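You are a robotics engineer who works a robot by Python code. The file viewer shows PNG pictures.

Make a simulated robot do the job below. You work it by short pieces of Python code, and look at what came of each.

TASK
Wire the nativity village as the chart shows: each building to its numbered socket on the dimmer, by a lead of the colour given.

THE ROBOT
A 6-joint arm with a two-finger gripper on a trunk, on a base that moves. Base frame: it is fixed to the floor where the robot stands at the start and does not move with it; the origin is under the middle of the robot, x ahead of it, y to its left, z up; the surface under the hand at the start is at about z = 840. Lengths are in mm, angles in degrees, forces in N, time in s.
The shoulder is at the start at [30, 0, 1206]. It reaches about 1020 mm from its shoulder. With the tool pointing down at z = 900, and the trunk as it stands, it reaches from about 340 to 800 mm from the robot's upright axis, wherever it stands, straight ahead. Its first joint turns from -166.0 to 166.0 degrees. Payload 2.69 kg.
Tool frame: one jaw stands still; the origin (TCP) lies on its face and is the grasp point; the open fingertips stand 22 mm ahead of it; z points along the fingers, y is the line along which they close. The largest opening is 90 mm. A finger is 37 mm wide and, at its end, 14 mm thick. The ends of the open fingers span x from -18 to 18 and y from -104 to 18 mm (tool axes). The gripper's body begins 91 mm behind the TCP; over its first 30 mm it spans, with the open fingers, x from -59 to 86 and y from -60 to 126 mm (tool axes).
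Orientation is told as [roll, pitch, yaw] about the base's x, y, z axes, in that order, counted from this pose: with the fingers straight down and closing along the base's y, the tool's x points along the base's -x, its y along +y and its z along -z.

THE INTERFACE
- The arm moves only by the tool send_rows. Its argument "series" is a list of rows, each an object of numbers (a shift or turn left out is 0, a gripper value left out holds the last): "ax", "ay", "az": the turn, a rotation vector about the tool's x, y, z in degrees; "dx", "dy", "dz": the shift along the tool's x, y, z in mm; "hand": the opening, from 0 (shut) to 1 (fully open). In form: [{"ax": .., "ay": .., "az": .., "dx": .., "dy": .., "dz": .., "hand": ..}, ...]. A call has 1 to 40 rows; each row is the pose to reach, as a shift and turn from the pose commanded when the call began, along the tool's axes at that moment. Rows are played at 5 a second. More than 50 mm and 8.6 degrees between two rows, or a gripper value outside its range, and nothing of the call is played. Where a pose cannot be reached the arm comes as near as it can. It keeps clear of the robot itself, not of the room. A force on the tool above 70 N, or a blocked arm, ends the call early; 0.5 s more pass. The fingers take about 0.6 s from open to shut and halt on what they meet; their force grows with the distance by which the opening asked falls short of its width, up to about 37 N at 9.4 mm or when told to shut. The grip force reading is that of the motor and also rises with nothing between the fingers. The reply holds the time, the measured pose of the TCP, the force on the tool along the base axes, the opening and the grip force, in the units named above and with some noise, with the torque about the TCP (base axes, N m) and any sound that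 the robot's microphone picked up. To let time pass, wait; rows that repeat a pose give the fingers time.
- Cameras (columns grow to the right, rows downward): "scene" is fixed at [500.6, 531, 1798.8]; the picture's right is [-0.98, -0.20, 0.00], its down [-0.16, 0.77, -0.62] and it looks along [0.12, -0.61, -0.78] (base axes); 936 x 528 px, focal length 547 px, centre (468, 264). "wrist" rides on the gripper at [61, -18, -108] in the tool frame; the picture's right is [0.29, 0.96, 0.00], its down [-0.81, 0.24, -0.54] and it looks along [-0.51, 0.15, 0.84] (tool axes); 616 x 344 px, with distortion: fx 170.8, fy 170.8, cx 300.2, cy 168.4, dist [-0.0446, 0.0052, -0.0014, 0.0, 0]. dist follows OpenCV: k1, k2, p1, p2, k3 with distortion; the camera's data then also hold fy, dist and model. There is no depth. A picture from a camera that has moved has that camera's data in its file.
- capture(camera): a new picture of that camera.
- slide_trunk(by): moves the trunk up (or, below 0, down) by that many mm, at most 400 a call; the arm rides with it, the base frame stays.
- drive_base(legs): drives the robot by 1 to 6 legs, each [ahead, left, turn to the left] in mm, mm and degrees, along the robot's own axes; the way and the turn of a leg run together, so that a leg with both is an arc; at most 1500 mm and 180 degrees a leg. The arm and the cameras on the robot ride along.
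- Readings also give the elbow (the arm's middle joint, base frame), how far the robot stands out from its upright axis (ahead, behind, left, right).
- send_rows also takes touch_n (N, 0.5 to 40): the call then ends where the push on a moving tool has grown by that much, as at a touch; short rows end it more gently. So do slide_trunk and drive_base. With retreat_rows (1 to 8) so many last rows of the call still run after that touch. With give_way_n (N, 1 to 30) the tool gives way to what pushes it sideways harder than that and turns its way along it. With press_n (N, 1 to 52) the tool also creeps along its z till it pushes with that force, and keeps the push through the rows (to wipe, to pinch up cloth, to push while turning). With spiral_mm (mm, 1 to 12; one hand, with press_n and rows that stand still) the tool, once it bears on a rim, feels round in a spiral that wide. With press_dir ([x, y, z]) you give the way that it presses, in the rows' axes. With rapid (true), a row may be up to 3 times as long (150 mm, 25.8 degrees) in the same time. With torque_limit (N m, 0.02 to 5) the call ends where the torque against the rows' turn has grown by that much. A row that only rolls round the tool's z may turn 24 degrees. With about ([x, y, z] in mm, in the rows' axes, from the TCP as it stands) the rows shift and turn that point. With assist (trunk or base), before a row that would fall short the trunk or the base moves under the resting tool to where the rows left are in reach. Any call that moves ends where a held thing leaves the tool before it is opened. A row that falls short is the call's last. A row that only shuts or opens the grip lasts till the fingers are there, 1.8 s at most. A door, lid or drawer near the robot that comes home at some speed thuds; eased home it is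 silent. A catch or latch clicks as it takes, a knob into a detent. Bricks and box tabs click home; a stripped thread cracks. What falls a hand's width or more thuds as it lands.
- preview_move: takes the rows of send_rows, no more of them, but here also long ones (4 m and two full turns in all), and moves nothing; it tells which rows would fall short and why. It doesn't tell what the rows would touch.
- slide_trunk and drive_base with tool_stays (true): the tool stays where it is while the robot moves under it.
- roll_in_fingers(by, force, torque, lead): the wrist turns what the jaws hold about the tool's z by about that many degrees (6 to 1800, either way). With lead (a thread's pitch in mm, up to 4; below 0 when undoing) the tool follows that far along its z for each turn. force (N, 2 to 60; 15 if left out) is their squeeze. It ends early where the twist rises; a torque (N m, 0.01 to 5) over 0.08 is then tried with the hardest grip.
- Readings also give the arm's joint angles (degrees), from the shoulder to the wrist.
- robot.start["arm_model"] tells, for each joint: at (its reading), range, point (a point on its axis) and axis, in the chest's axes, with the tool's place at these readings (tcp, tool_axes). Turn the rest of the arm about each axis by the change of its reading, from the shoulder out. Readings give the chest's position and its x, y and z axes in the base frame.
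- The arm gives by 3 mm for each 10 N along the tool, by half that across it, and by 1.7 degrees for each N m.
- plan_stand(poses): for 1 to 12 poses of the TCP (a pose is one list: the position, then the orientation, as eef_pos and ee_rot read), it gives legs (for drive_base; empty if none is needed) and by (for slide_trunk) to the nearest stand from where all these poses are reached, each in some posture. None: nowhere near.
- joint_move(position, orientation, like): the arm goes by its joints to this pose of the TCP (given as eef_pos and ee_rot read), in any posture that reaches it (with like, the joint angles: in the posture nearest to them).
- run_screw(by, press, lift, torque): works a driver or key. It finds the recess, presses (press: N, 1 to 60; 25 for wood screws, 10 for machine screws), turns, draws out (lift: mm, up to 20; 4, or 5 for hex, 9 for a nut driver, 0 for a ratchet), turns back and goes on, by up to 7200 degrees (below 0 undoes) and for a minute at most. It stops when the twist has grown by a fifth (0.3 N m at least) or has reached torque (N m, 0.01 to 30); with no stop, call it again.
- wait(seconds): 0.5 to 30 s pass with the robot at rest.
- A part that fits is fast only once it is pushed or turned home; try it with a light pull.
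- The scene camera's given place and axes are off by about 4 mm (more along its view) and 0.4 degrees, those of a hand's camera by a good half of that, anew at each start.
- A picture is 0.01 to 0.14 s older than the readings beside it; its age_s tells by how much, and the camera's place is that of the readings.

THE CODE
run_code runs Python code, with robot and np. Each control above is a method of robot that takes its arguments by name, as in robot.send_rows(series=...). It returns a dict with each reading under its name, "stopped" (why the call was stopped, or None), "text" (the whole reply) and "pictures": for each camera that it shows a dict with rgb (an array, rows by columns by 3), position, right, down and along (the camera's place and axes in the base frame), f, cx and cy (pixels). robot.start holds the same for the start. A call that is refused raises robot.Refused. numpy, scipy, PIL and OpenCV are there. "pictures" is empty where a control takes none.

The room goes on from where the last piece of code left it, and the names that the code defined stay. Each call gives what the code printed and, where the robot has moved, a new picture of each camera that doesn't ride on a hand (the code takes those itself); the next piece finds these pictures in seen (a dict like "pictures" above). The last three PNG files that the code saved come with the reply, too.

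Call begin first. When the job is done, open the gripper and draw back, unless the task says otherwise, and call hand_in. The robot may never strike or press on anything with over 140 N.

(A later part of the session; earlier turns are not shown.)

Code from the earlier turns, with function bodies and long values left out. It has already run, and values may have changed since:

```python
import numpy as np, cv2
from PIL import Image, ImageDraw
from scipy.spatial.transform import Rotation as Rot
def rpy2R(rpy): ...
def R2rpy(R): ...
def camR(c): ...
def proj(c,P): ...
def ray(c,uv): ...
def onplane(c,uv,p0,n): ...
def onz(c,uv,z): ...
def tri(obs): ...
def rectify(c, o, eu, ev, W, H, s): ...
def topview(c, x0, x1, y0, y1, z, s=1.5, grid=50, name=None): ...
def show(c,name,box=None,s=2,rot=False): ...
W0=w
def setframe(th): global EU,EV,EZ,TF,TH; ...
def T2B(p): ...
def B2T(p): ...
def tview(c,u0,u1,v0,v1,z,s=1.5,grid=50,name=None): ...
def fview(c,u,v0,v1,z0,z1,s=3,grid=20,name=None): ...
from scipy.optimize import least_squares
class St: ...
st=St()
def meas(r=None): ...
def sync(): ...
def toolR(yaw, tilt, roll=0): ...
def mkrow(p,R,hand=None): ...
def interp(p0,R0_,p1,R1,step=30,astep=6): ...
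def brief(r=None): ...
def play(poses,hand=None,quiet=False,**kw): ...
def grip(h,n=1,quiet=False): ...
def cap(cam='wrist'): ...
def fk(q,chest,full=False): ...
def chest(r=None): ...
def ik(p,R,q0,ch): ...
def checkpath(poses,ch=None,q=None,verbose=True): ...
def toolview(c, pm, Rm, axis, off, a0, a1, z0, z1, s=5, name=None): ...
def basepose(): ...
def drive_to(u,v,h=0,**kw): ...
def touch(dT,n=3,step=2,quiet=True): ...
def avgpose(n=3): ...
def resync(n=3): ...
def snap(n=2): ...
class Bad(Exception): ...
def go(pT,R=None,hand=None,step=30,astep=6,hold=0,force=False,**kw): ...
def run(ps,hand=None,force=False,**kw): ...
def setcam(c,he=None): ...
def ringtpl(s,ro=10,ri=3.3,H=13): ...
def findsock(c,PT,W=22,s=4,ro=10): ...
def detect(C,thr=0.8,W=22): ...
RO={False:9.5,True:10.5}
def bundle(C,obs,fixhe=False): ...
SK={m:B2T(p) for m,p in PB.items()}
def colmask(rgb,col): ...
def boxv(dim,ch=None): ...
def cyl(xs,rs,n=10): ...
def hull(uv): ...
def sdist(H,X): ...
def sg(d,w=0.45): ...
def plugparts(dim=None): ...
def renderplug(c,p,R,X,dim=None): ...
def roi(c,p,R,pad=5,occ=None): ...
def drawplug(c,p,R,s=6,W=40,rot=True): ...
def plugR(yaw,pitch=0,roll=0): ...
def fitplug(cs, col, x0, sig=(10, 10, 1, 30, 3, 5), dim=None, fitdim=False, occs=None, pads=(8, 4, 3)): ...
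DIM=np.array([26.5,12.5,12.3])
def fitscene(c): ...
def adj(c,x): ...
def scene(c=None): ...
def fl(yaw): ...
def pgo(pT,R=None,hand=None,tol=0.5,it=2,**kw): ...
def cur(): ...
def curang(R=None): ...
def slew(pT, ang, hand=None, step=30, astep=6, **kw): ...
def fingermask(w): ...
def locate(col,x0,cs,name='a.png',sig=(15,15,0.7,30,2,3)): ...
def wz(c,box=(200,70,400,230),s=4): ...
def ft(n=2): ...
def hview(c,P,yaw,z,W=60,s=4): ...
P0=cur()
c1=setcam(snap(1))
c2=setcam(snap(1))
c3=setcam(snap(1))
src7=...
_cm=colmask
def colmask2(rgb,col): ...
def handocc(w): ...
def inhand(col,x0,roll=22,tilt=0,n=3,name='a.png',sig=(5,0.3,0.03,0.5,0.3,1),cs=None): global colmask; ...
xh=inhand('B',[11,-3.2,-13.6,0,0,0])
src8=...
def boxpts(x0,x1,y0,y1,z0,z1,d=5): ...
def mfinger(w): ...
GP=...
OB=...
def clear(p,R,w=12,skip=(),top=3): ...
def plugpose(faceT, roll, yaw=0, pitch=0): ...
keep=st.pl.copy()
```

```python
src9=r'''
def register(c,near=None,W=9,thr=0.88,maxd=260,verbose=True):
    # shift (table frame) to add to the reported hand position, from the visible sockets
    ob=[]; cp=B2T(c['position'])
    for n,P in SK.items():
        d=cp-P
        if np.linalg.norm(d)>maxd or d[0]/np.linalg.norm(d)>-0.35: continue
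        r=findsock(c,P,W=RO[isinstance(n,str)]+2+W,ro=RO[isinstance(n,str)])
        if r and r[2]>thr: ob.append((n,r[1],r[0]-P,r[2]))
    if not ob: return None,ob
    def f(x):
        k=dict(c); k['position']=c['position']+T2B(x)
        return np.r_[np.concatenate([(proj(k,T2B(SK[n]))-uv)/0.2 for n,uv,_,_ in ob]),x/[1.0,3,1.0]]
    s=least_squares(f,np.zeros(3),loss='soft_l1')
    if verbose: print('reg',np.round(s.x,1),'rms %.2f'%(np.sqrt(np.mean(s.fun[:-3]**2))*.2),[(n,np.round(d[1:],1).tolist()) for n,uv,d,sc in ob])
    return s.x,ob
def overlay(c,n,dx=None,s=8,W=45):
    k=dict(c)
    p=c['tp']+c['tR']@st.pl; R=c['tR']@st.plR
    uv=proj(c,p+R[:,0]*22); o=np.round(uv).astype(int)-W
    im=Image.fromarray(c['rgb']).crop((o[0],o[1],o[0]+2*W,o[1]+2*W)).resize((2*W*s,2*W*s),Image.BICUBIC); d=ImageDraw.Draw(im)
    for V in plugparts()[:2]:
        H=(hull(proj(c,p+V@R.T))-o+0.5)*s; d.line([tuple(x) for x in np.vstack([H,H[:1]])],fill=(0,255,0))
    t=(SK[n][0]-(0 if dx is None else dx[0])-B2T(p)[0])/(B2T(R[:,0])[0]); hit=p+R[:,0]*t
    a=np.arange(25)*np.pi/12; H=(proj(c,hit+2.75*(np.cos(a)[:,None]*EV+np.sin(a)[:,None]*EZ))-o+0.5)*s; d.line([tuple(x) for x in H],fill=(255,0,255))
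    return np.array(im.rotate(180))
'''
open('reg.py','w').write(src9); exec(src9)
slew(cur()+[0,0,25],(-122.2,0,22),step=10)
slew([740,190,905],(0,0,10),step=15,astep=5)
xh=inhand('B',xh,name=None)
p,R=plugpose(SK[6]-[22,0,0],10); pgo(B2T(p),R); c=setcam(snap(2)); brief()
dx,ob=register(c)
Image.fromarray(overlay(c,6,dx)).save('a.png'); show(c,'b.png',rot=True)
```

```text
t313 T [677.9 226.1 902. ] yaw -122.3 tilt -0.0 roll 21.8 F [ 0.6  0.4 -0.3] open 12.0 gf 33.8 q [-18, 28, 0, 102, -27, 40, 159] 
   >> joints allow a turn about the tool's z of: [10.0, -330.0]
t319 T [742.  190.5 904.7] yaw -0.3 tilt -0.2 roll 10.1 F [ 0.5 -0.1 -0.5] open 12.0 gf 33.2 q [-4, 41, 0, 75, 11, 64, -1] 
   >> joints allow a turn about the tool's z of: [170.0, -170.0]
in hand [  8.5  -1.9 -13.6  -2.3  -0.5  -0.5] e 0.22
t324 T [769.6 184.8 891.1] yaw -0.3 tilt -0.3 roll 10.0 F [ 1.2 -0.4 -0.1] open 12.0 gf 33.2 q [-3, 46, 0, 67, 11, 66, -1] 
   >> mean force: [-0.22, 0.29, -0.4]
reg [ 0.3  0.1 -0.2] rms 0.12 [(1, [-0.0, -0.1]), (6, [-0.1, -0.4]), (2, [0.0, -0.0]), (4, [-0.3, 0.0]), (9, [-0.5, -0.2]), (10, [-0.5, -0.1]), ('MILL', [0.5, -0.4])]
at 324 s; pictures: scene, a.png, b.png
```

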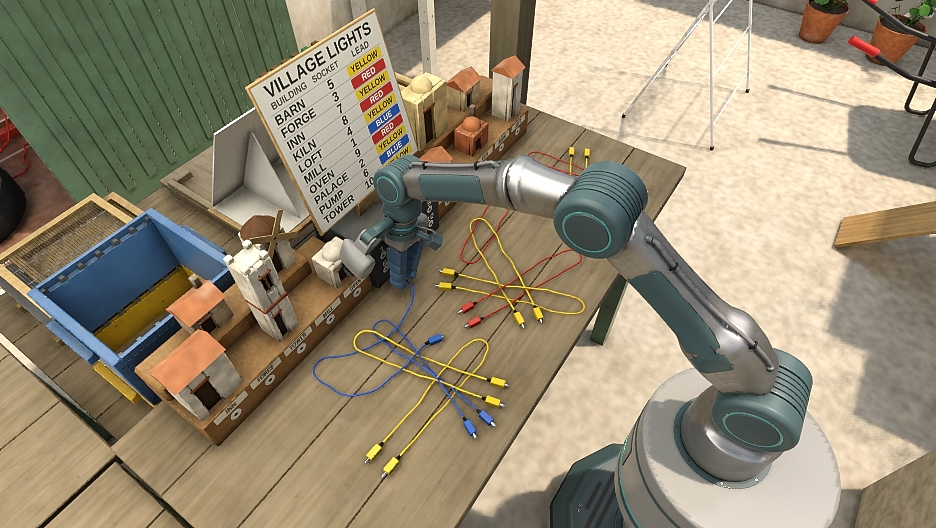

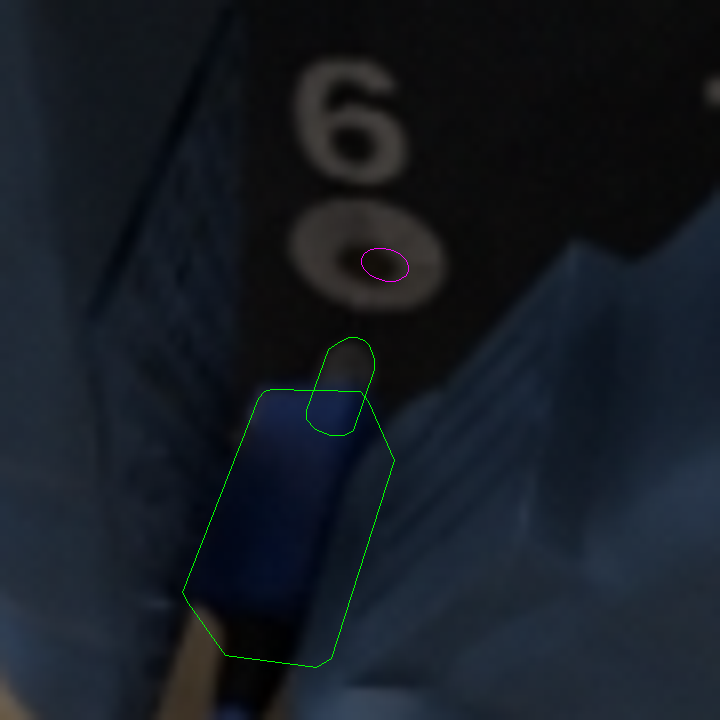

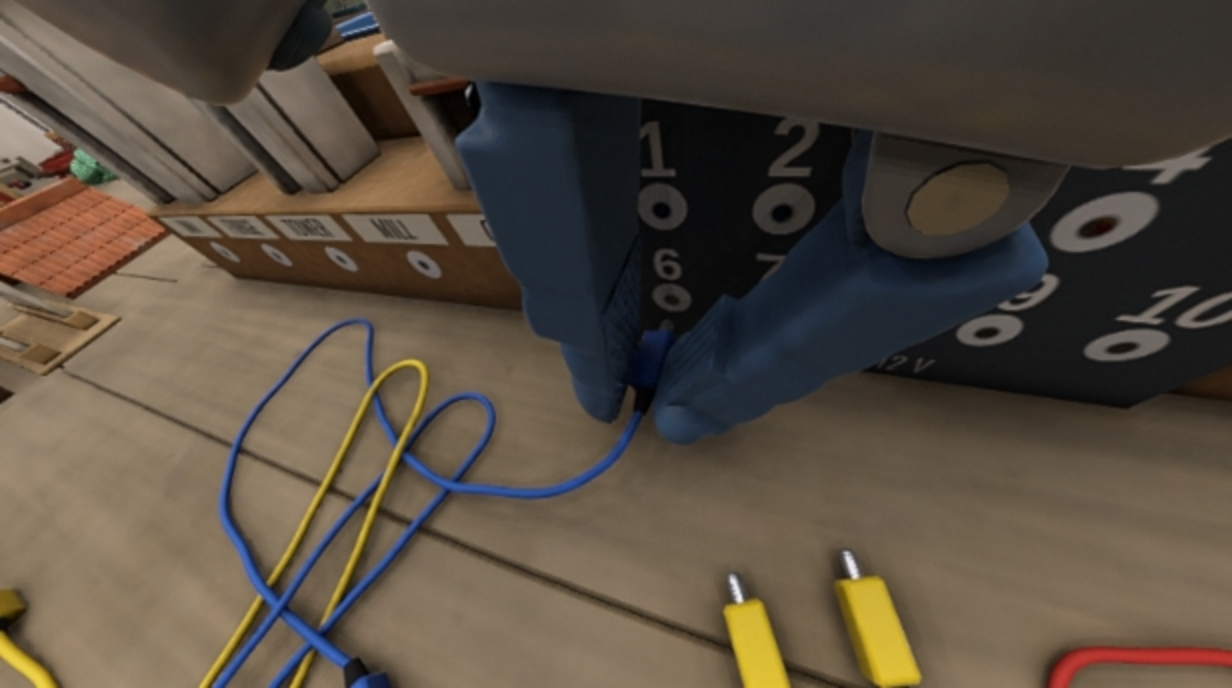

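```python
def setinhand(x,roll=22,tilt=0):
    R=toolR(0,tilt,roll); st.pl=R.T@T2B(x[:3]); st.plR=R.T@plugR(*x[3:6]); st.xh=np.array(x,float)
setinhand([8.3,-2.6,-13.5,0,0,0])
def face(): 
    p,R=meas(); return B2T(p+R@(st.pl+st.plR[:,0]*DIM[0]/2))
p,R=plugpose(SK[6]-[14,0,0],10); pgo(B2T(p),R); c=setcam(snap(2)); print(face()-SK[6])
r=touch([9,0,0],4,0.7,False); F,T=ft(); print(face()-SK[6],F,T)
c2=setcam(snap(1))
Image.fromarray(np.hstack([overlay(c,6),overlay(c2,6)])).save('a.png')
```

```text
[-15.58716862   0.93501511   0.32563011]
t333 T [785.2 185.8 891.1] yaw -0.3 tilt 0.2 roll 10.1 F [-0.5 -0.4  0.2] open 12.0 gf 33.4 q [-3, 48, 0, 63, 11, 68, -1] STOP:stopped in row 13: the force on the tool changed by as much as was asked; the commanded pose now lies on the row's line, as far along as the tool got
   >> joints allow a turn about the tool's z of: [170.0, -170.0] | stopped in row 13: the force on the tool changed by as much as was asked; the commanded pose now lies on the row's line, as far along as the tool got
[-7.70230814 -0.37245197 -0.16509031] [ 0.42662298 -1.58848759 -1.28      ] [-0.02810377  0.01533552 -0.055     ]
at 334 s; pictures: scene, a.png
```

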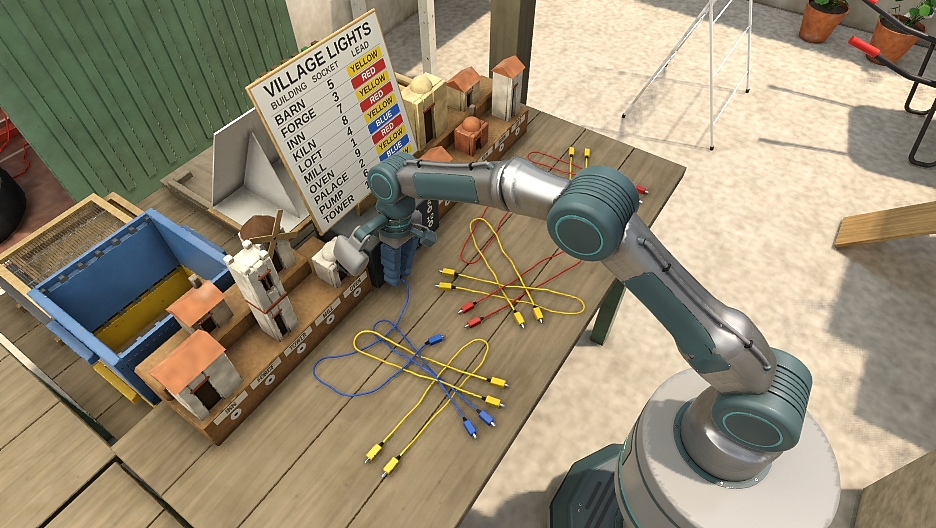

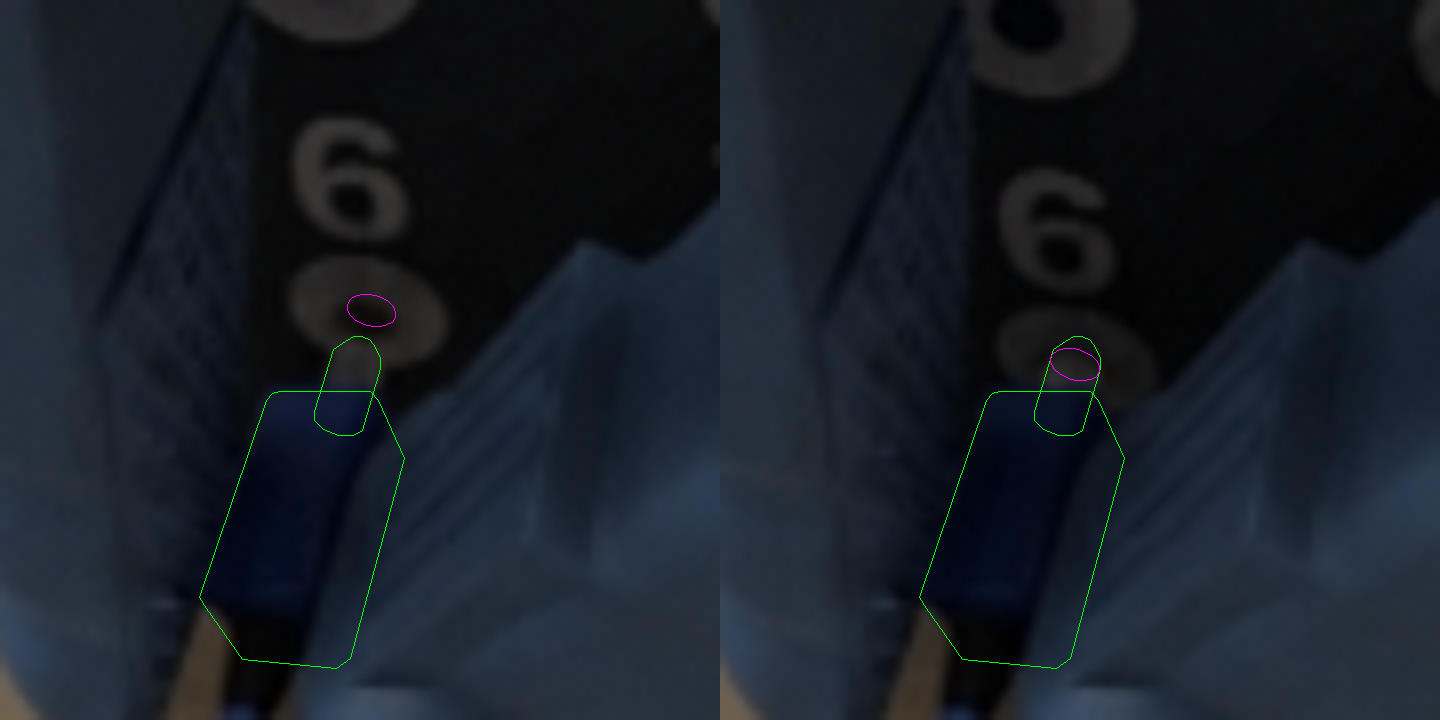

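```python
def ex(r=None):
    r=r or st.r
    known=('time','eef_pos','ee_rot','force','torque','opening','finger_force','joint angles','elbow','trunk travel','robot x','stands out','chest','mean force','joints allow')
    return ' | '.join(l for l in r['text'].split('\n') if not l.startswith(known))
def stepin(n,d=1.5,steps=8,Fmax=18,k=0.2):
    F=np.zeros(3)
    for i in range(steps):
        go(cur()+[d,np.clip(F[1]*k,-.6,.6),np.clip(F[2]*k,-.6,.6)],quiet=True,hold=1); e=ex()
        F,T=ft(1); e+=ex()
        print('face',np.round(face()-SK[n],1),'F',np.round(F,1),'T',np.round(T,2),st.r['opening'],e)
        if -F[0]>Fmax: break
    return F
F=stepin(6,1.5,7,14)
c2=setcam(snap(1)); Image.fromarray(overlay(c2,6)).save('a.png')
```

```text
face [-7.7 -0.3 -0.2] F [-4.8 -2.3 -0.6] T [-0.04  0.09 -0.12] 12.0 
face [-5.6  0.8 -0.6] F [-6.3 -2.   1.2] T [-0.03  0.07 -0.12] 12.0 
face [-6.   0.4  2.2] F [-8.9 -1.1  0.7] T [-0.02  0.07 -0.05] 12.0 
face [-4.8 -0.1  1.1] F [-8.  -0.5  1.1] T [ 0.    0.08 -0.05] 12.0 
face [-3.4 -0.5  0.8] F [-7.5 -0.6 -0.6] T [-0.01  0.13 -0.08] 12.0 heard: snap
face [-2.2  1.2  0.8] F [-9.4 -1.   0.7] T [ 0.01  0.07 -0.07] 12.0 
face [-2.2  1.2  0.8] F [-12.2  -1.1   0.1] T [-0.04  0.11 -0.07] 12.0
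at 342 s; pictures: scene, a.png
```

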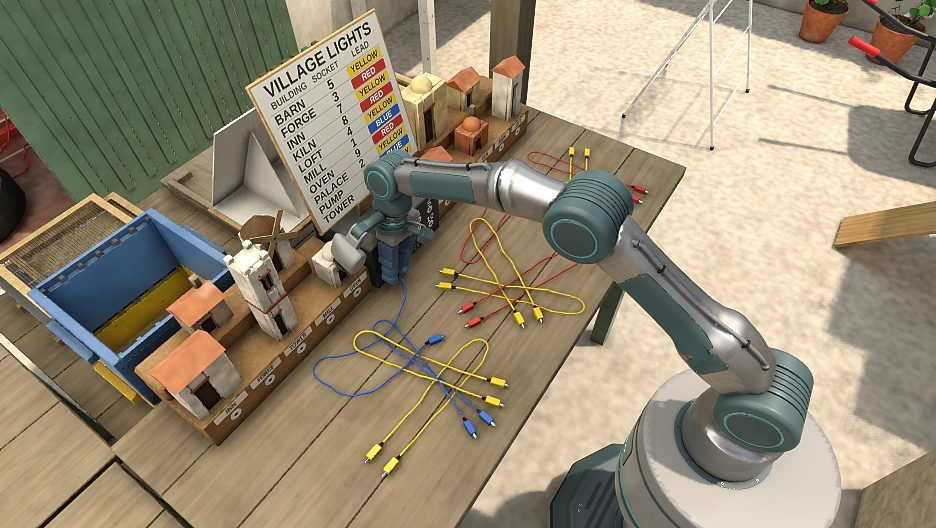

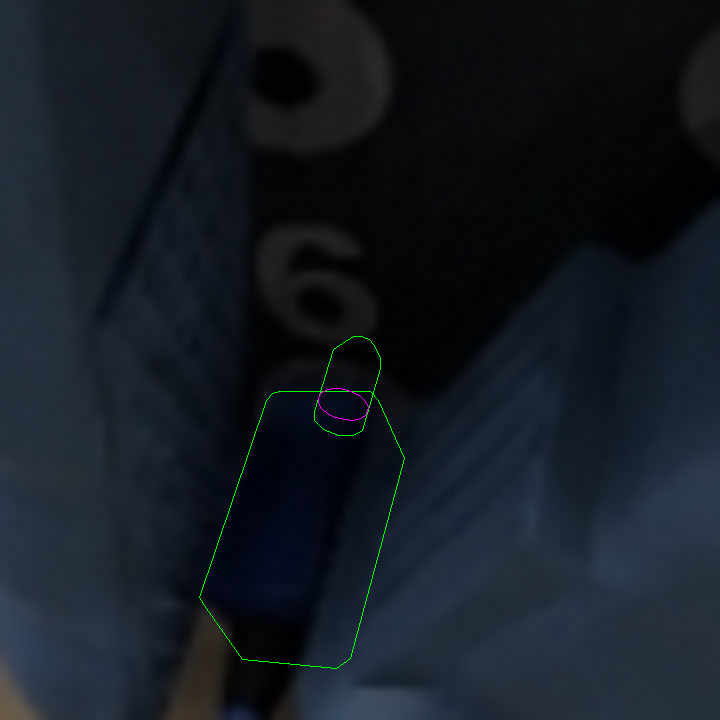

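```python
for d in (-2.0,-1.0,-0.8):
    go(cur()+[d,0,0],quiet=True,hold=1); e=ex(); F,T=ft(1); print(np.round(face()-SK[6],1),np.round(F,1),e+ex())
```

```text
[-2.1  1.2  0.8] [-9.1 -0.6  0.9] 
[-2.2  1.2  0.7] [-3.2 -1.4 -1.2] 
[-2.2  1.2  0.8] [-1.1 -0.  -1.6]
at 345 s; pictures: scene
```

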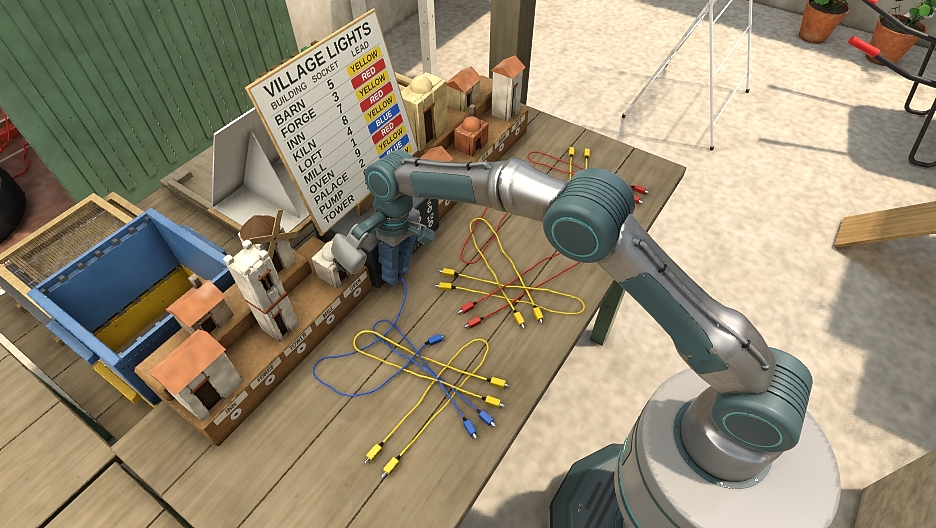

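```python
go(cur()+[-1.6,0,0],quiet=True,hold=1); e=ex(); F,T=ft(2); print(np.round(face()-SK[6],1),np.round(F,1),e+ex())
go(cur()+[1.2,0,0],quiet=True,hold=1); F,T=ft(1); print(np.round(face()-SK[6],1),np.round(F,1))
grip(19/90,3); resync(2)
go(cur()+[-2,2,0],quiet=True)
go(cur()+[-10,0,30],step=6); 
slew([750,185,915],(0,20,5)); c=setcam(snap(2))
x,e=locate('B',[801,180.7,878.7,0,0,-12],[c],sig=(3,1,0.05,1,1,20),name='a.png'); show(c,'b.png',rot=True)
```

```text
[-2.2  1.1  0.8] [ 1.5  2.  -2.2] 
[-2.2  1.1  0.8] [ 1.9  2.1 -2.4]
t348 T [790.6 187.  892.8] yaw 0.2 tilt 0.1 roll 10.4 F [ 0.9  2.1 -0.7] open 18.8 gf 0.0 q [-3, 50, 0, 61, 11, 69, -1] 
   >> mean force: [0.95, 1.38, -0.84] | joints allow a turn about the tool's z of: [170.0, -170.0]
t351 T [778.1 187.7 922.3] yaw 0.2 tilt 0.1 roll 10.4 F [ 0.6 -0.3 -0.2] open 18.8 gf 0.0 q [-3, 46, 0, 62, 11, 71, -1] 
   >> joints allow a turn about the tool's z of: [170.0, -170.0]
t353 T [750.4 185.1 915.2] yaw -0.1 tilt 20.1 roll 4.7 F [-0.1 -0.3 -0.3] open 18.8 gf 0.0 q [-6, 32, 0, 92, 4, 36, 4] 
   >> joints allow a turn about the tool's z of: [170.0, -170.0]
plug [799.2 181.  878.7   0.5   9.2 -25. ] e 0.34
at 354 s; pictures: scene, a.png, b.png
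```

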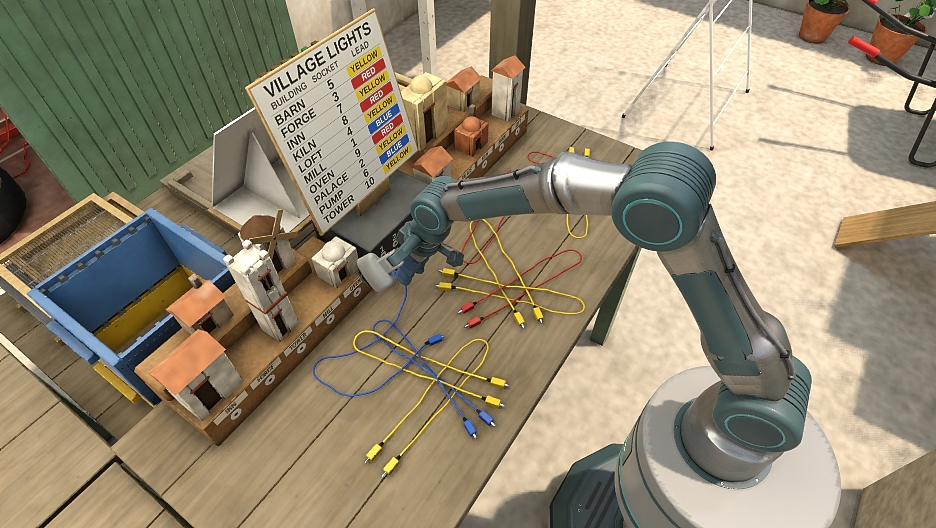

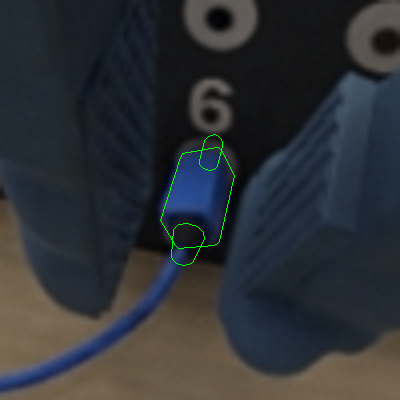

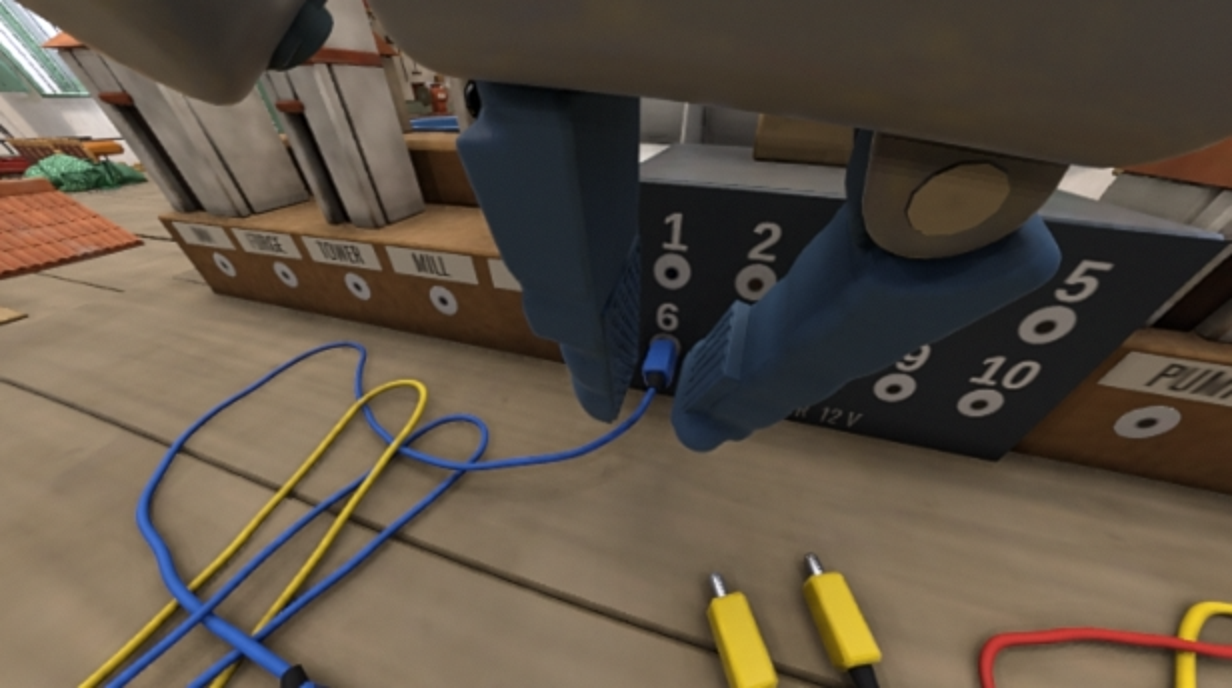

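```python
def pose_flip(faceT,roll,ox=11):
    R=toolR(180,0,roll); pl=np.array([ox,-7.5,11.6]); return T2B(faceT)-R@(pl+[13.25,0,0]),R
def pose_tilt(faceT,tilt,roll):
    R=toolR(0,tilt,roll); a=R.T@EU; pl=toolR(0,tilt,0).T@T2B([27,-6.5,-4]); return T2B(faceT)-R@pl,R
for n in ['INN','FORGE','TOWER','MILL','OVEN','PUMP','PALACE','KILN','BARN','LOFT']:
    print(n,'flip',[(ro,)+clear(*pose_flip(SK[n],ro),skip=('fix','mov'),top=1)[0] for ro in (-40,-20,0,22,32,42)])
for n in ['INN','FORGE','TOWER','MILL','OVEN','PUMP','PALACE','KILN','BARN','LOFT',6,10,1]:
    print(n,'tilt',[(t,ro)+clear(*pose_tilt(SK[n],t,ro),skip=('fix',),top=2)[0] for t,ro in ((15,0),(20,0),(20,-12),(25,0))])
```

```text
INN flip [(-40, 1.4, 'wrist', 'tower'), (-20, -18.6, 'cam', 'inn'), (0, -27.9, 'cam', 'inn'), (22, -27.2, 'cam', 'inn'), (32, -11.6, 'cam', 'inn'), (42, 7.7, 'cam', 'inn')]
FORGE flip [(-40, -29.1, 'cam', 'tower'), (-20, -26.8, 'cam', 'tower'), (0, 0.1, 'wrist', 'innroof'), (22, -27.3, 'cam', 'inn'), (32, -34.1, 'cam', 'inn'), (42, -34.1, 'cam', 'inn')]
TOWER flip [(-40, 2.1, 'wrist', 'oven'), (-20, -10.2, 'cam', 'tower'), (0, -28.9, 'cam', 'tower'), (22, -6.5, 'cam', 'tower'), (32, -3.9, 'wrist', 'innroof'), (42, -6.5, 'cam', 'inn')]
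MILL flip [(-40, -16.7, 'cam', 'oven'), (-20, -9.8, 'cam', 'ovendome'), (0, 2.3, 'wrist', 'tower'), (22, -28.7, 'cam', 'tower'), (32, -28.7, 'cam', 'tower'), (42, -28.7, 'cam', 'tower')]
OVEN flip [(-40, -17.4, 'cam', 'dim'), (-20, -5.3, 'body', 'dim'), (0, 2.9, 'cam', 'ovendome'), (22, 0.8, 'wrist', 'tower'), (32, 0.8, 'wrist', 'tower'), (42, 0.8, 'wrist', 'tower')]
PUMP flip [(-40, 1.7, 'wrist', 'kiln'), (-20, -6.4, 'cam', 'pumproof'), (0, -1.3, 'cam', 'pumproof'), (22, -11.3, 'body', 'dim'), (32, -11.3, 'body', 'dim'), (42, -11.3, 'body', 'dim')]
PALACE flip [(-40, -17.0, 'cam', 'kiln'), (-20, -10.4, 'cam', 'kilndome'), (0, 10.8, 'body', 'pump'), (22, -12.4, 'cam', 'pumproof'), (32, -12.5, 'cam', 'pumproof'), (42, -21.2, 'cam', 'pump')]
KILN flip [(-40, -1.1, 'wrist', 'loft'), (-20, 0.9, 'wrist', 'loft'), (0, 1.9, 'cam', 'kilndome'), (22, 2.6, 'cam', 'kilndome'), (32, 10.9, 'body', 'pump'), (42, -1.3, 'cam', 'pumproof')]
BARN flip [(-40, -29.0, 'cam', 'loft'), (-20, -29.6, 'cam', 'loft'), (0, 0.7, 'wrist', 'loft'), (22, 1.8, 'cam', 'kilndome'), (32, -14.4, 'cam', 'kilndome'), (42, -14.0, 'cam', 'kiln')]
LOFT flip [(-40, -36.8, 'wrist', 'post'), (-20, -3.4, 'cam', 'loft'), (0, -28.9, 'cam', 'loft'), (22, -10.2, 'cam', 'loft'), (32, 10.2, 'body', 'loft'), (42, 2.1, 'body', 'baseR')]
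INN tilt [(15, 0, 6.3, 'mov', 'baseL'), (20, 0, 5.6, 'mov', 'baseL'), (20, -12, 5.6, 'mov', 'baseL'), (25, 0, 5.0, 'mov', 'baseL')]
FORGE tilt [(15, 0, 2.7, 'side', 'inn'), (20, 0, 5.4, 'mov', 'baseL'), (20, -12, 5.4, 'mov', 'baseL'), (25, 0, 4.8, 'mov', 'baseL')]
TOWER tilt [(15, 0, 2.6, 'side', 'inn'), (20, 0, 5.3, 'mov', 'baseL'), (20, -12, 5.3, 'mov', 'baseL'), (25, 0, 4.7, 'mov', 'baseL')]
MILL tilt [(15, 0, 4.4, 'side', 'tower'), (20, 0, 5.1, 'mov', 'baseL'), (20, -12, 5.1, 'mov', 'baseL'), (25, 0, 4.5, 'mov', 'baseL')]
OVEN tilt [(15, 0, 4.2, 'side', 'tower'), (20, 0, 4.9, 'mov', 'baseL'), (20, -12, 4.9, 'mov', 'baseL'), (25, 0, 4.3, 'mov', 'baseL')]
PUMP tilt [(15, 0, 3.6, 'side', 'dim'), (20, 0, 4.8, 'mov', 'baseR'), (20, -12, -10.6, 'side', 'dim'), (25, 0, 4.2, 'mov', 'baseR')]
PALACE tilt [(15, 0, 3.3, 'side', 'pump'), (20, 0, 5.0, 'mov', 'baseR'), (20, -12, -10.5, 'side', 'dim'), (25, 0, 4.4, 'mov', 'baseR')]
KILN tilt [(15, 0, 3.4, 'side', 'pump'), (20, 0, 5.1, 'mov', 'baseR'), (20, -12, 5.1, 'mov', 'baseR'), (25, 0, 4.5, 'mov', 'baseR')]
BARN tilt [(15, 0, 6.0, 'mov', 'baseR'), (20, 0, 5.2, 'mov', 'baseR'), (20, -12, 5.2, 'mov', 'baseR'), (25, 0, 4.6, 'mov', 'baseR')]
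LOFT tilt [(15, 0, 6.1, 'mov', 'baseR'), (20, 0, 5.3, 'mov', 'baseR'), (20, -12, 5.3, 'mov', 'baseR'), (25, 0, 4.7, 'mov', 'baseR')]
6 tilt [(15, 0, 5.8, 'mov', 'dim'), (20, 0, 5.0, 'mov', 'dim'), (20, -12, 5.0, 'mov', 'dim'), (25, 0, 4.4, 'mov', 'dim')]
10 tilt [(15, 0, 5.8, 'mov', 'dim'), (20, 0, 5.0, 'mov', 'dim'), (20, -12, -0.4, 'side', 'dim'), (25, 0, 4.4, 'mov', 'dim')]
1 tilt [(15, 0, 5.8, 'mov', 'dim'), (20, 0, 5.1, 'mov', 'dim'), (20, -12, 5.1, 'mov', 'dim'), (25, 0, 4.5, 'mov', 'dim')]
at 354 s; pictures: none, as the robot has not moved
```

```python
src10=r'''
def face():
    p,R=meas(); return B2T(p+R@(st.pl+st.plR[:,0]*DIM[0]/2))
def nullf(it=3,tol=1.5,ax=(1,1,1),verbose=False):
    for i in range(it):
        F,T=ft(1); F=F*ax
        if verbose: print('  F',np.round(F,1))
        if np.abs(F).max()<tol: break
        go(cur()+np.clip(F*0.25,-1.5,1.5),quiet=True)
    return F
def regcorr(verbose=True):
    c=setcam(snap(2)); dx,ob=register(c,verbose=verbose); st.c=c
    if dx is not None: st.dx=dx
    return st.dx
def regrasp(n,roll,tilt=25,w=19):
    R=toolR(0,tilt,roll); Rr=Rot.from_euler('x',roll,degrees=True).as_matrix()
    off=Rr@np.array([29,-6.1,-2.])
    pT=SK[n]-off; lat=Rr@[0,1,0.]; up=Rr@[0,0,1.]
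    slew(pT+up*42+[-22,0,0]+lat*3,(0,tilt,roll),hand=w/90,quiet=True)
    dx=regcorr(); pT=pT-dx
    pgo(pT+up*36+[-4,0,0]+lat*3,R,it=1)
    r=touch(-up*36+[3.5,0,0],4,2.0)
    if r['stopped']: brief(); raise Bad('touch on way down')
    resync(2); go(pT+lat*0.3,R,quiet=True); resync(1)
    grip(10/90,2,True); F=nullf(2,2.0,(0,1,0)); grip(0,2,True); F=nullf(3)
    p,Rm=avgpose(2); print('regrasp',np.round(B2T(p)-pT,1),'open',st.r['opening'],st.r['finger_force'],'F',np.round(F,1))
    st.plR=Rm.T@plugR(0,0,roll); st.pl=Rm.T@(T2B(SK[n]-dx-[DIM[0]/2,0,0])-p); st.tilt=tilt; st.roll=roll; st.Rg=Rm
    if not 9<st.r['opening']<16: raise Bad('odd opening')
def unplug(n,Fmax=30):
    for i in range(14):
        go(cur()+[-2,0,0],quiet=True); e=ex(); F,T=ft(1); e+=ex(); d=face()+st.dx-SK[n]
        print('  out',np.round(d,1),np.round(F,1),st.r['opening'],e)
        if F[0]>Fmax: raise Bad('hard pull')
        if d[0]<-9: break
    go(cur()+[-12,0,0],quiet=True,step=4); resync(1)
'''
open('ops.py','w').write(src10); exec(src10); st.dx=np.zeros(3)
regrasp(6,-12); c=setcam(snap(1)); Image.fromarray(overlay(c,6)).save('a.png')
```

```text
reg [ 1.4 -0.6  0.5] rms 0.09 [(1, [0.5, -1.1]), (8, [-0.4, -1.6]), (4, [-0.6, -1.1]), (9, [-0.7, -1.5]), (5, [-0.8, -1.2]), (10, [-0.9, -1.5]), ('MILL', [2.1, -1.6])]
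regrasp [ 1.2  0.6 -2.1] open 11.6 32.9 F [-0.2 -0.6  0. ]
at 371 s; pictures: scene, a.png
```

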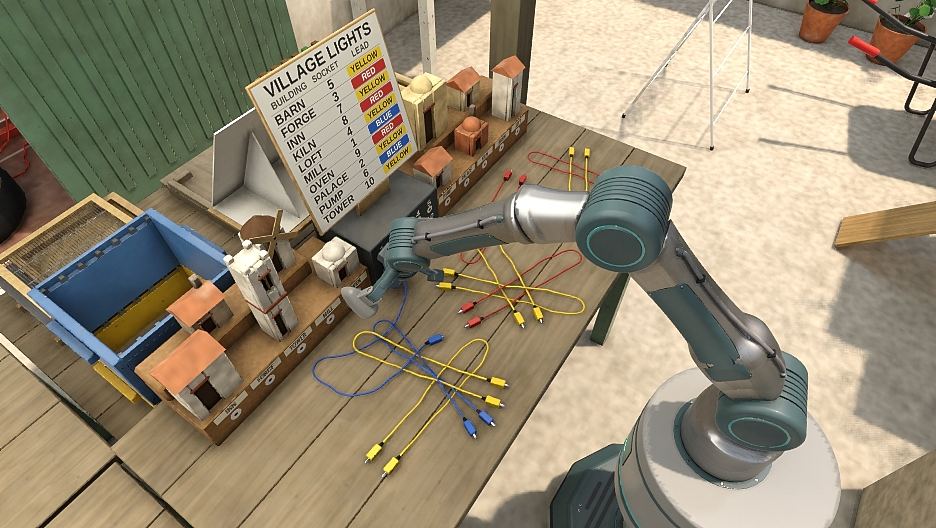

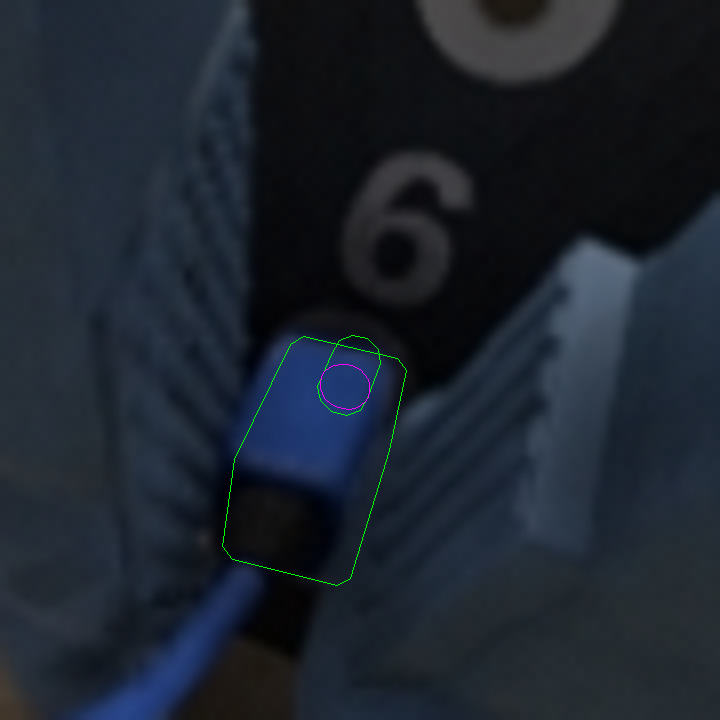

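```python
def setgrasp(n):
    dx=regcorr(); p,Rm=st.c['tp'],st.c['tR']
    st.plR=Rm.T@plugR(0,0,st.roll); st.pl=Rm.T@(T2B(SK[n]-dx-[DIM[0]/2,0,0])-p); st.Rg=Rm; print('pl',np.round(st.pl,1))
setgrasp(6); a=overlay(st.c,6,st.dx)
unplug(6); c=setcam(snap(1)); Image.fromarray(np.hstack([a,overlay(c,6,st.dx)])).save('a.png')
```

```text
reg [ 0.  -1.6  1.3] rms 0.10 [(1, [1.6, -1.3]), (8, [1.3, -1.4]), (4, [1.6, -1.3]), (9, [1.4, -1.3]), (5, [1.6, -1.4]), (10, [1.5, -1.3]), ('MILL', [1.7, -1.3])]
pl [-14.2  -5.9   7.2]
  out [-0.1 -0.2  0. ] [ 5.7 -0.3 -0. ] 11.6 
  out [-1.  -2.1  0.9] [ 7.9 -0.8 -0.1] 11.6 
  out [-2.1 -2.2  2.3] [ 8.  -1.3  0.1] 11.6 
  out [-6.3 -1.2  1.8] [ 2.6  0.3 -0.1] 11.6 
  out [-8.8 -1.8  0.9] [-0.5 -0.1 -0.1] 11.6 heard: pop
  out [-11.6  -0.4   1.6] [-0.2 -0.   0.1] 11.6
at 381 s; pictures: scene, a.png
```

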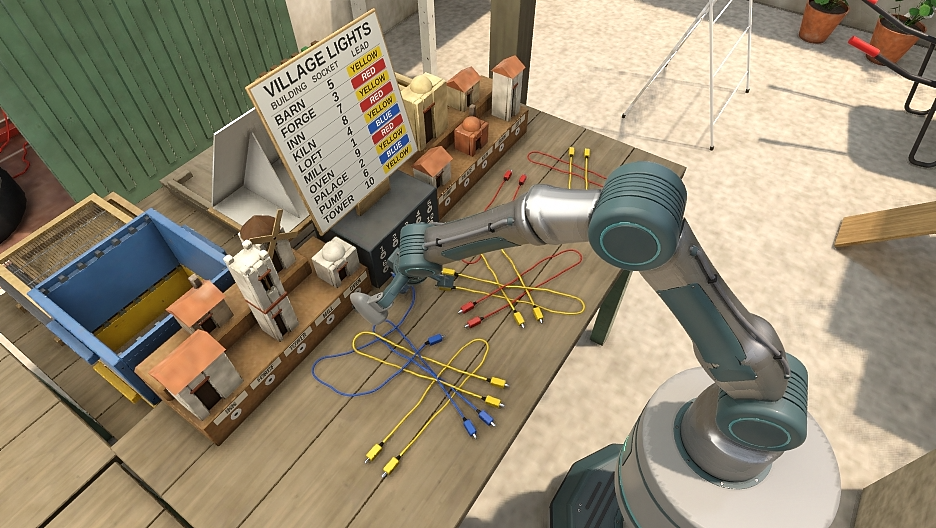

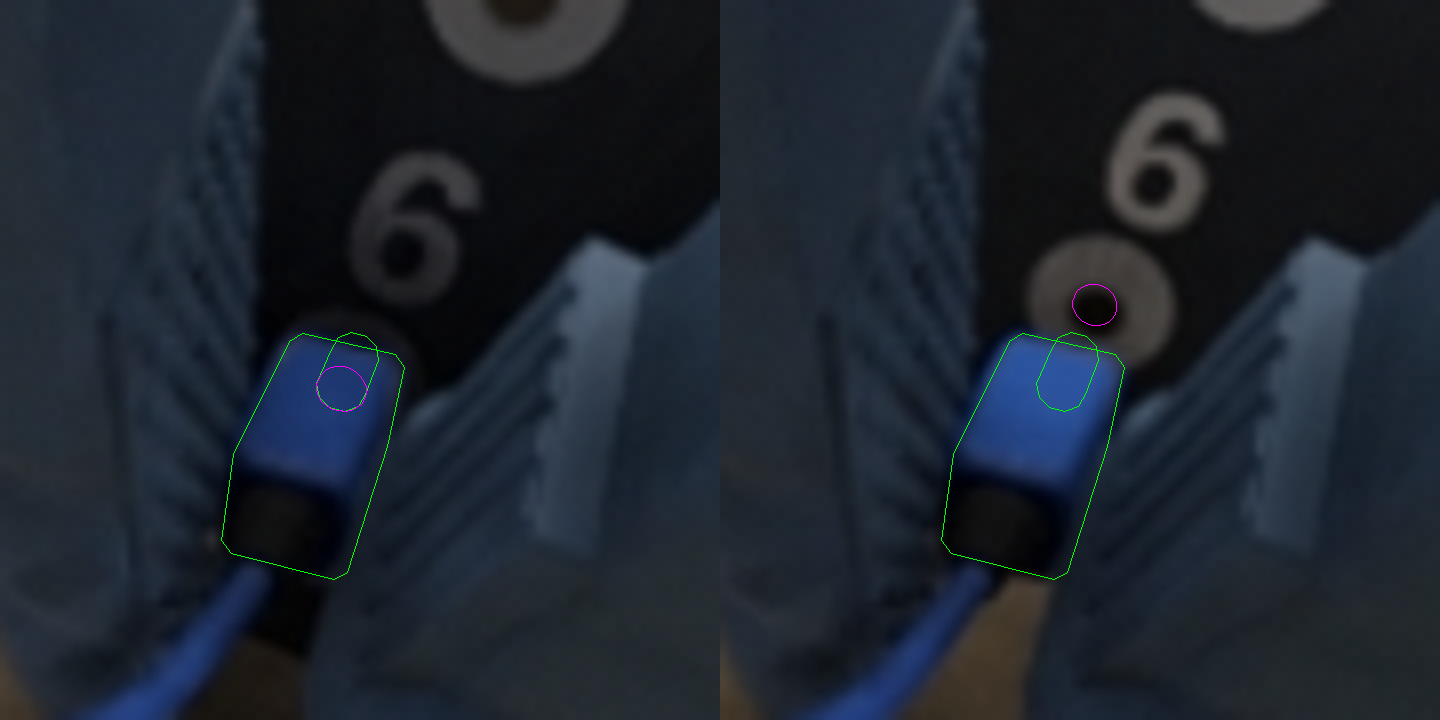

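```python
src11=r'''
def sockpose(n,back,droll=0):
    R=TF@Rot.from_euler('x',droll,degrees=True).as_matrix()@TF.T@st.Rg
    return B2T(T2B(SK[n]-[back,0,0])-R@(st.pl+st.plR[:,0]*DIM[0]/2)),R
def truef(verbose=False):
    c=setcam(snap(1)); dx,ob=register(c,verbose=verbose); st.c=c
    if dx is None: dx=st.dx; print('  (no sockets seen)')
    st.dx=dx; st.nob=len(ob)
    return B2T(c['tp']+c['tR']@(st.pl+st.plR[:,0]*DIM[0]/2))+dx
def align(n,back,it=3,tol=0.5):
    for i in range(it):
        d=truef()-(SK[n]-[back,0,0]); print('  align',np.round(d,1),st.nob)
        if np.abs(d[1:]).max()<tol and abs(d[0])<2.5: break
        go(cur()-d,quiet=True)
    return d
def pushin(n,Fend=14,k=0.2):
    snapd=False; F=np.zeros(3); d0=truef()-SK[n]; u=d0[0]; c0=cur()[0]
    for i in range(20):
        s=2.0 if F[0]>-9 else 1.5
        go(cur()+[s,np.clip(F[1]*k,-.6,.6),np.clip(F[2]*k,-.6,.6)],quiet=True); e=ex()
        F,T=ft(1); e+=ex(); snapd|='snap' in e
        d=face()+st.dx-SK[n]
        if F[0]<-1.5 or e: print('  in',np.round(d,1),np.round(F,1),st.r['opening'],e)
        if -F[0]>Fend or (-F[0]>9 and d[0]<-8.5 and not snapd): break
    d=truef()-SK[n]; print('  end',np.round(d,1),'snap',snapd)
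    return snapd,d,F
def ease(pull=2.5):
    for i in range(5):
        F,T=ft(1)
        if F[0]>-2: break
        go(cur()+[max(F[0]*0.28,-3),np.clip(F[1]*.15,-.5,.5),np.clip(F[2]*.15,-.5,.5)],quiet=True)
    print('  eased',np.round(F,1)); return F
def release(w=19,roll=None):
    grip(w/90,3,True); e=ex(); Y=TF.T@st.R[:,1]; up=np.cross([1,0,0],Y)
    go(cur()+[-1.5,0,0]+Y*2.5,quiet=True)
    r=touch(up*34+[-8,0,0],5,3)
    if r['stopped']: brief(); raise Bad('touch on way up')
    go(cur()+[-25,0,5],quiet=True); print('  released',e+ex())
'''
open('ops2.py','w').write(src11); exec(src11)
go(cur()+[-20,0,25],quiet=True,step=10)
pT,R=sockpose('PUMP',50,12); go(pT+[0,0,25],R,step=12)
pT,R=sockpose('PUMP',20,12); go(pT,R,step=8); align('PUMP',16)
Image.fromarray(overlay(st.c,'PUMP',st.dx)).save('a.png'); show(st.c,'b.png',rot=True)
```

```text
t388 T [745.2 -56.1 902.7] yaw -0.1 tilt 25.1 roll 0.4 F [-0.6  0.6  0.7] open 11.6 gf 31.8 q [16, 32, 0, 94, 14, 30, -27] 
   >> joints allow a turn about the tool's z of: [200.0, -140.0]
t389 T [774.9 -55.2 878. ] yaw -0.2 tilt 25.0 roll 0.5 F [-0.1  0.3  0. ] open 11.6 gf 31.9 q [15, 38, 0, 89, 14, 30, -26] 
   >> joints allow a turn about the tool's z of: [200.0, -140.0]
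  align [-4.8 -1.2  0. ] 7
  align [-0.6  0.3  0.5] 7
at 391 s; pictures: scene, a.png, b.png
```

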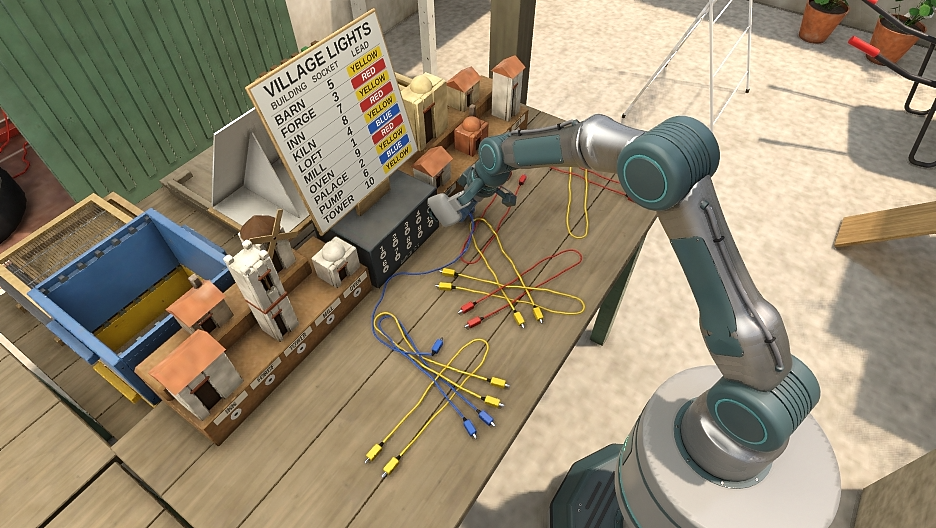

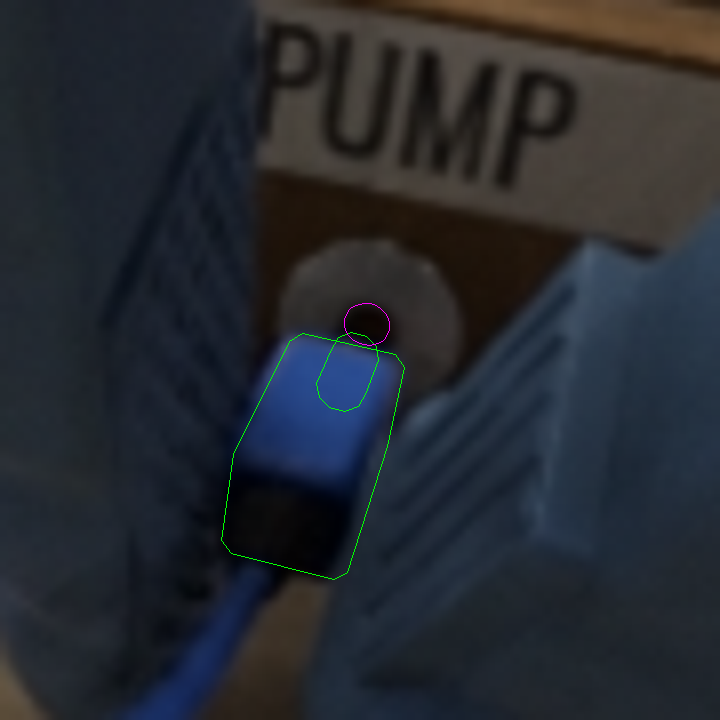

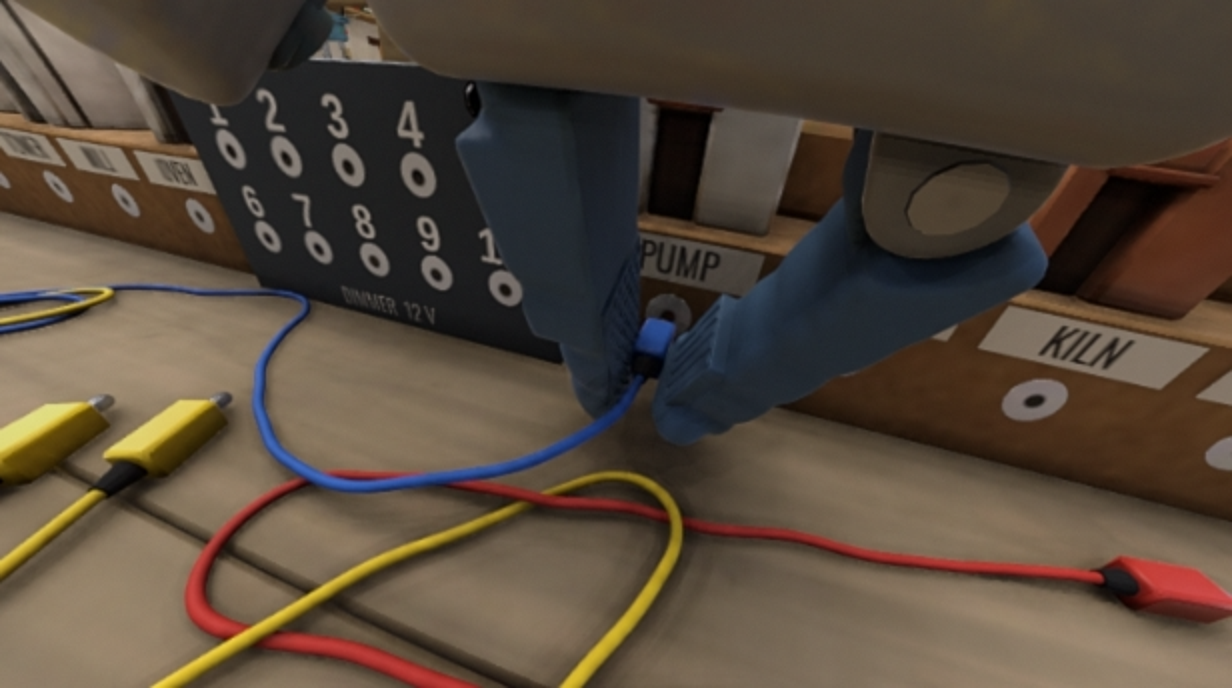

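```python
s,d,F=pushin('PUMP')
if s:
    ease(); release(); c=setcam(snap(1)); show(c,'b.png',rot=True,s=1.6)
def table(name='t.png',u0=380,u1=860,v0=-540,v1=680,s=1.3):
    st.S=scene(); return tview(st.S,u0,u1,v0,v1,845,s,name=name)
table('a.png',400,850,0,600,2.2)
```

```text
in [-8.7  0.4 -0.2] [-1.7 -1.7 -0.2] 11.6 
  in [-6.2  0.1 -0.3] [-3.5 -1.4 -0.8] 11.6 
  in [-5.6 -0.4 -0.4] [-5.7  0.2  1.7] 11.6 
  in [-3.7 -0.5 -1.1] [-8.5 -0.3  1.6] 11.6 
  in [-1.7 -0.1 -0.9] [-7.8 -0.5  1.7] 11.6 
  in [-0.3 -1.1 -0.4] [-7.6 -0.3 -0.4] 11.6 heard: snap
  in [-0.2 -1.1 -0.4] [-12.6  -0.1  -0.8] 11.6 
  in [-0.2 -1.1 -0.4] [-17.8   0.1   0. ] 11.6 
  end [ 0.2 -0.3  0.5] snap True
  eased [ 0.7  0.9 -1.4]
  released
at 412 s; pictures: scene, b.png, a.png
```

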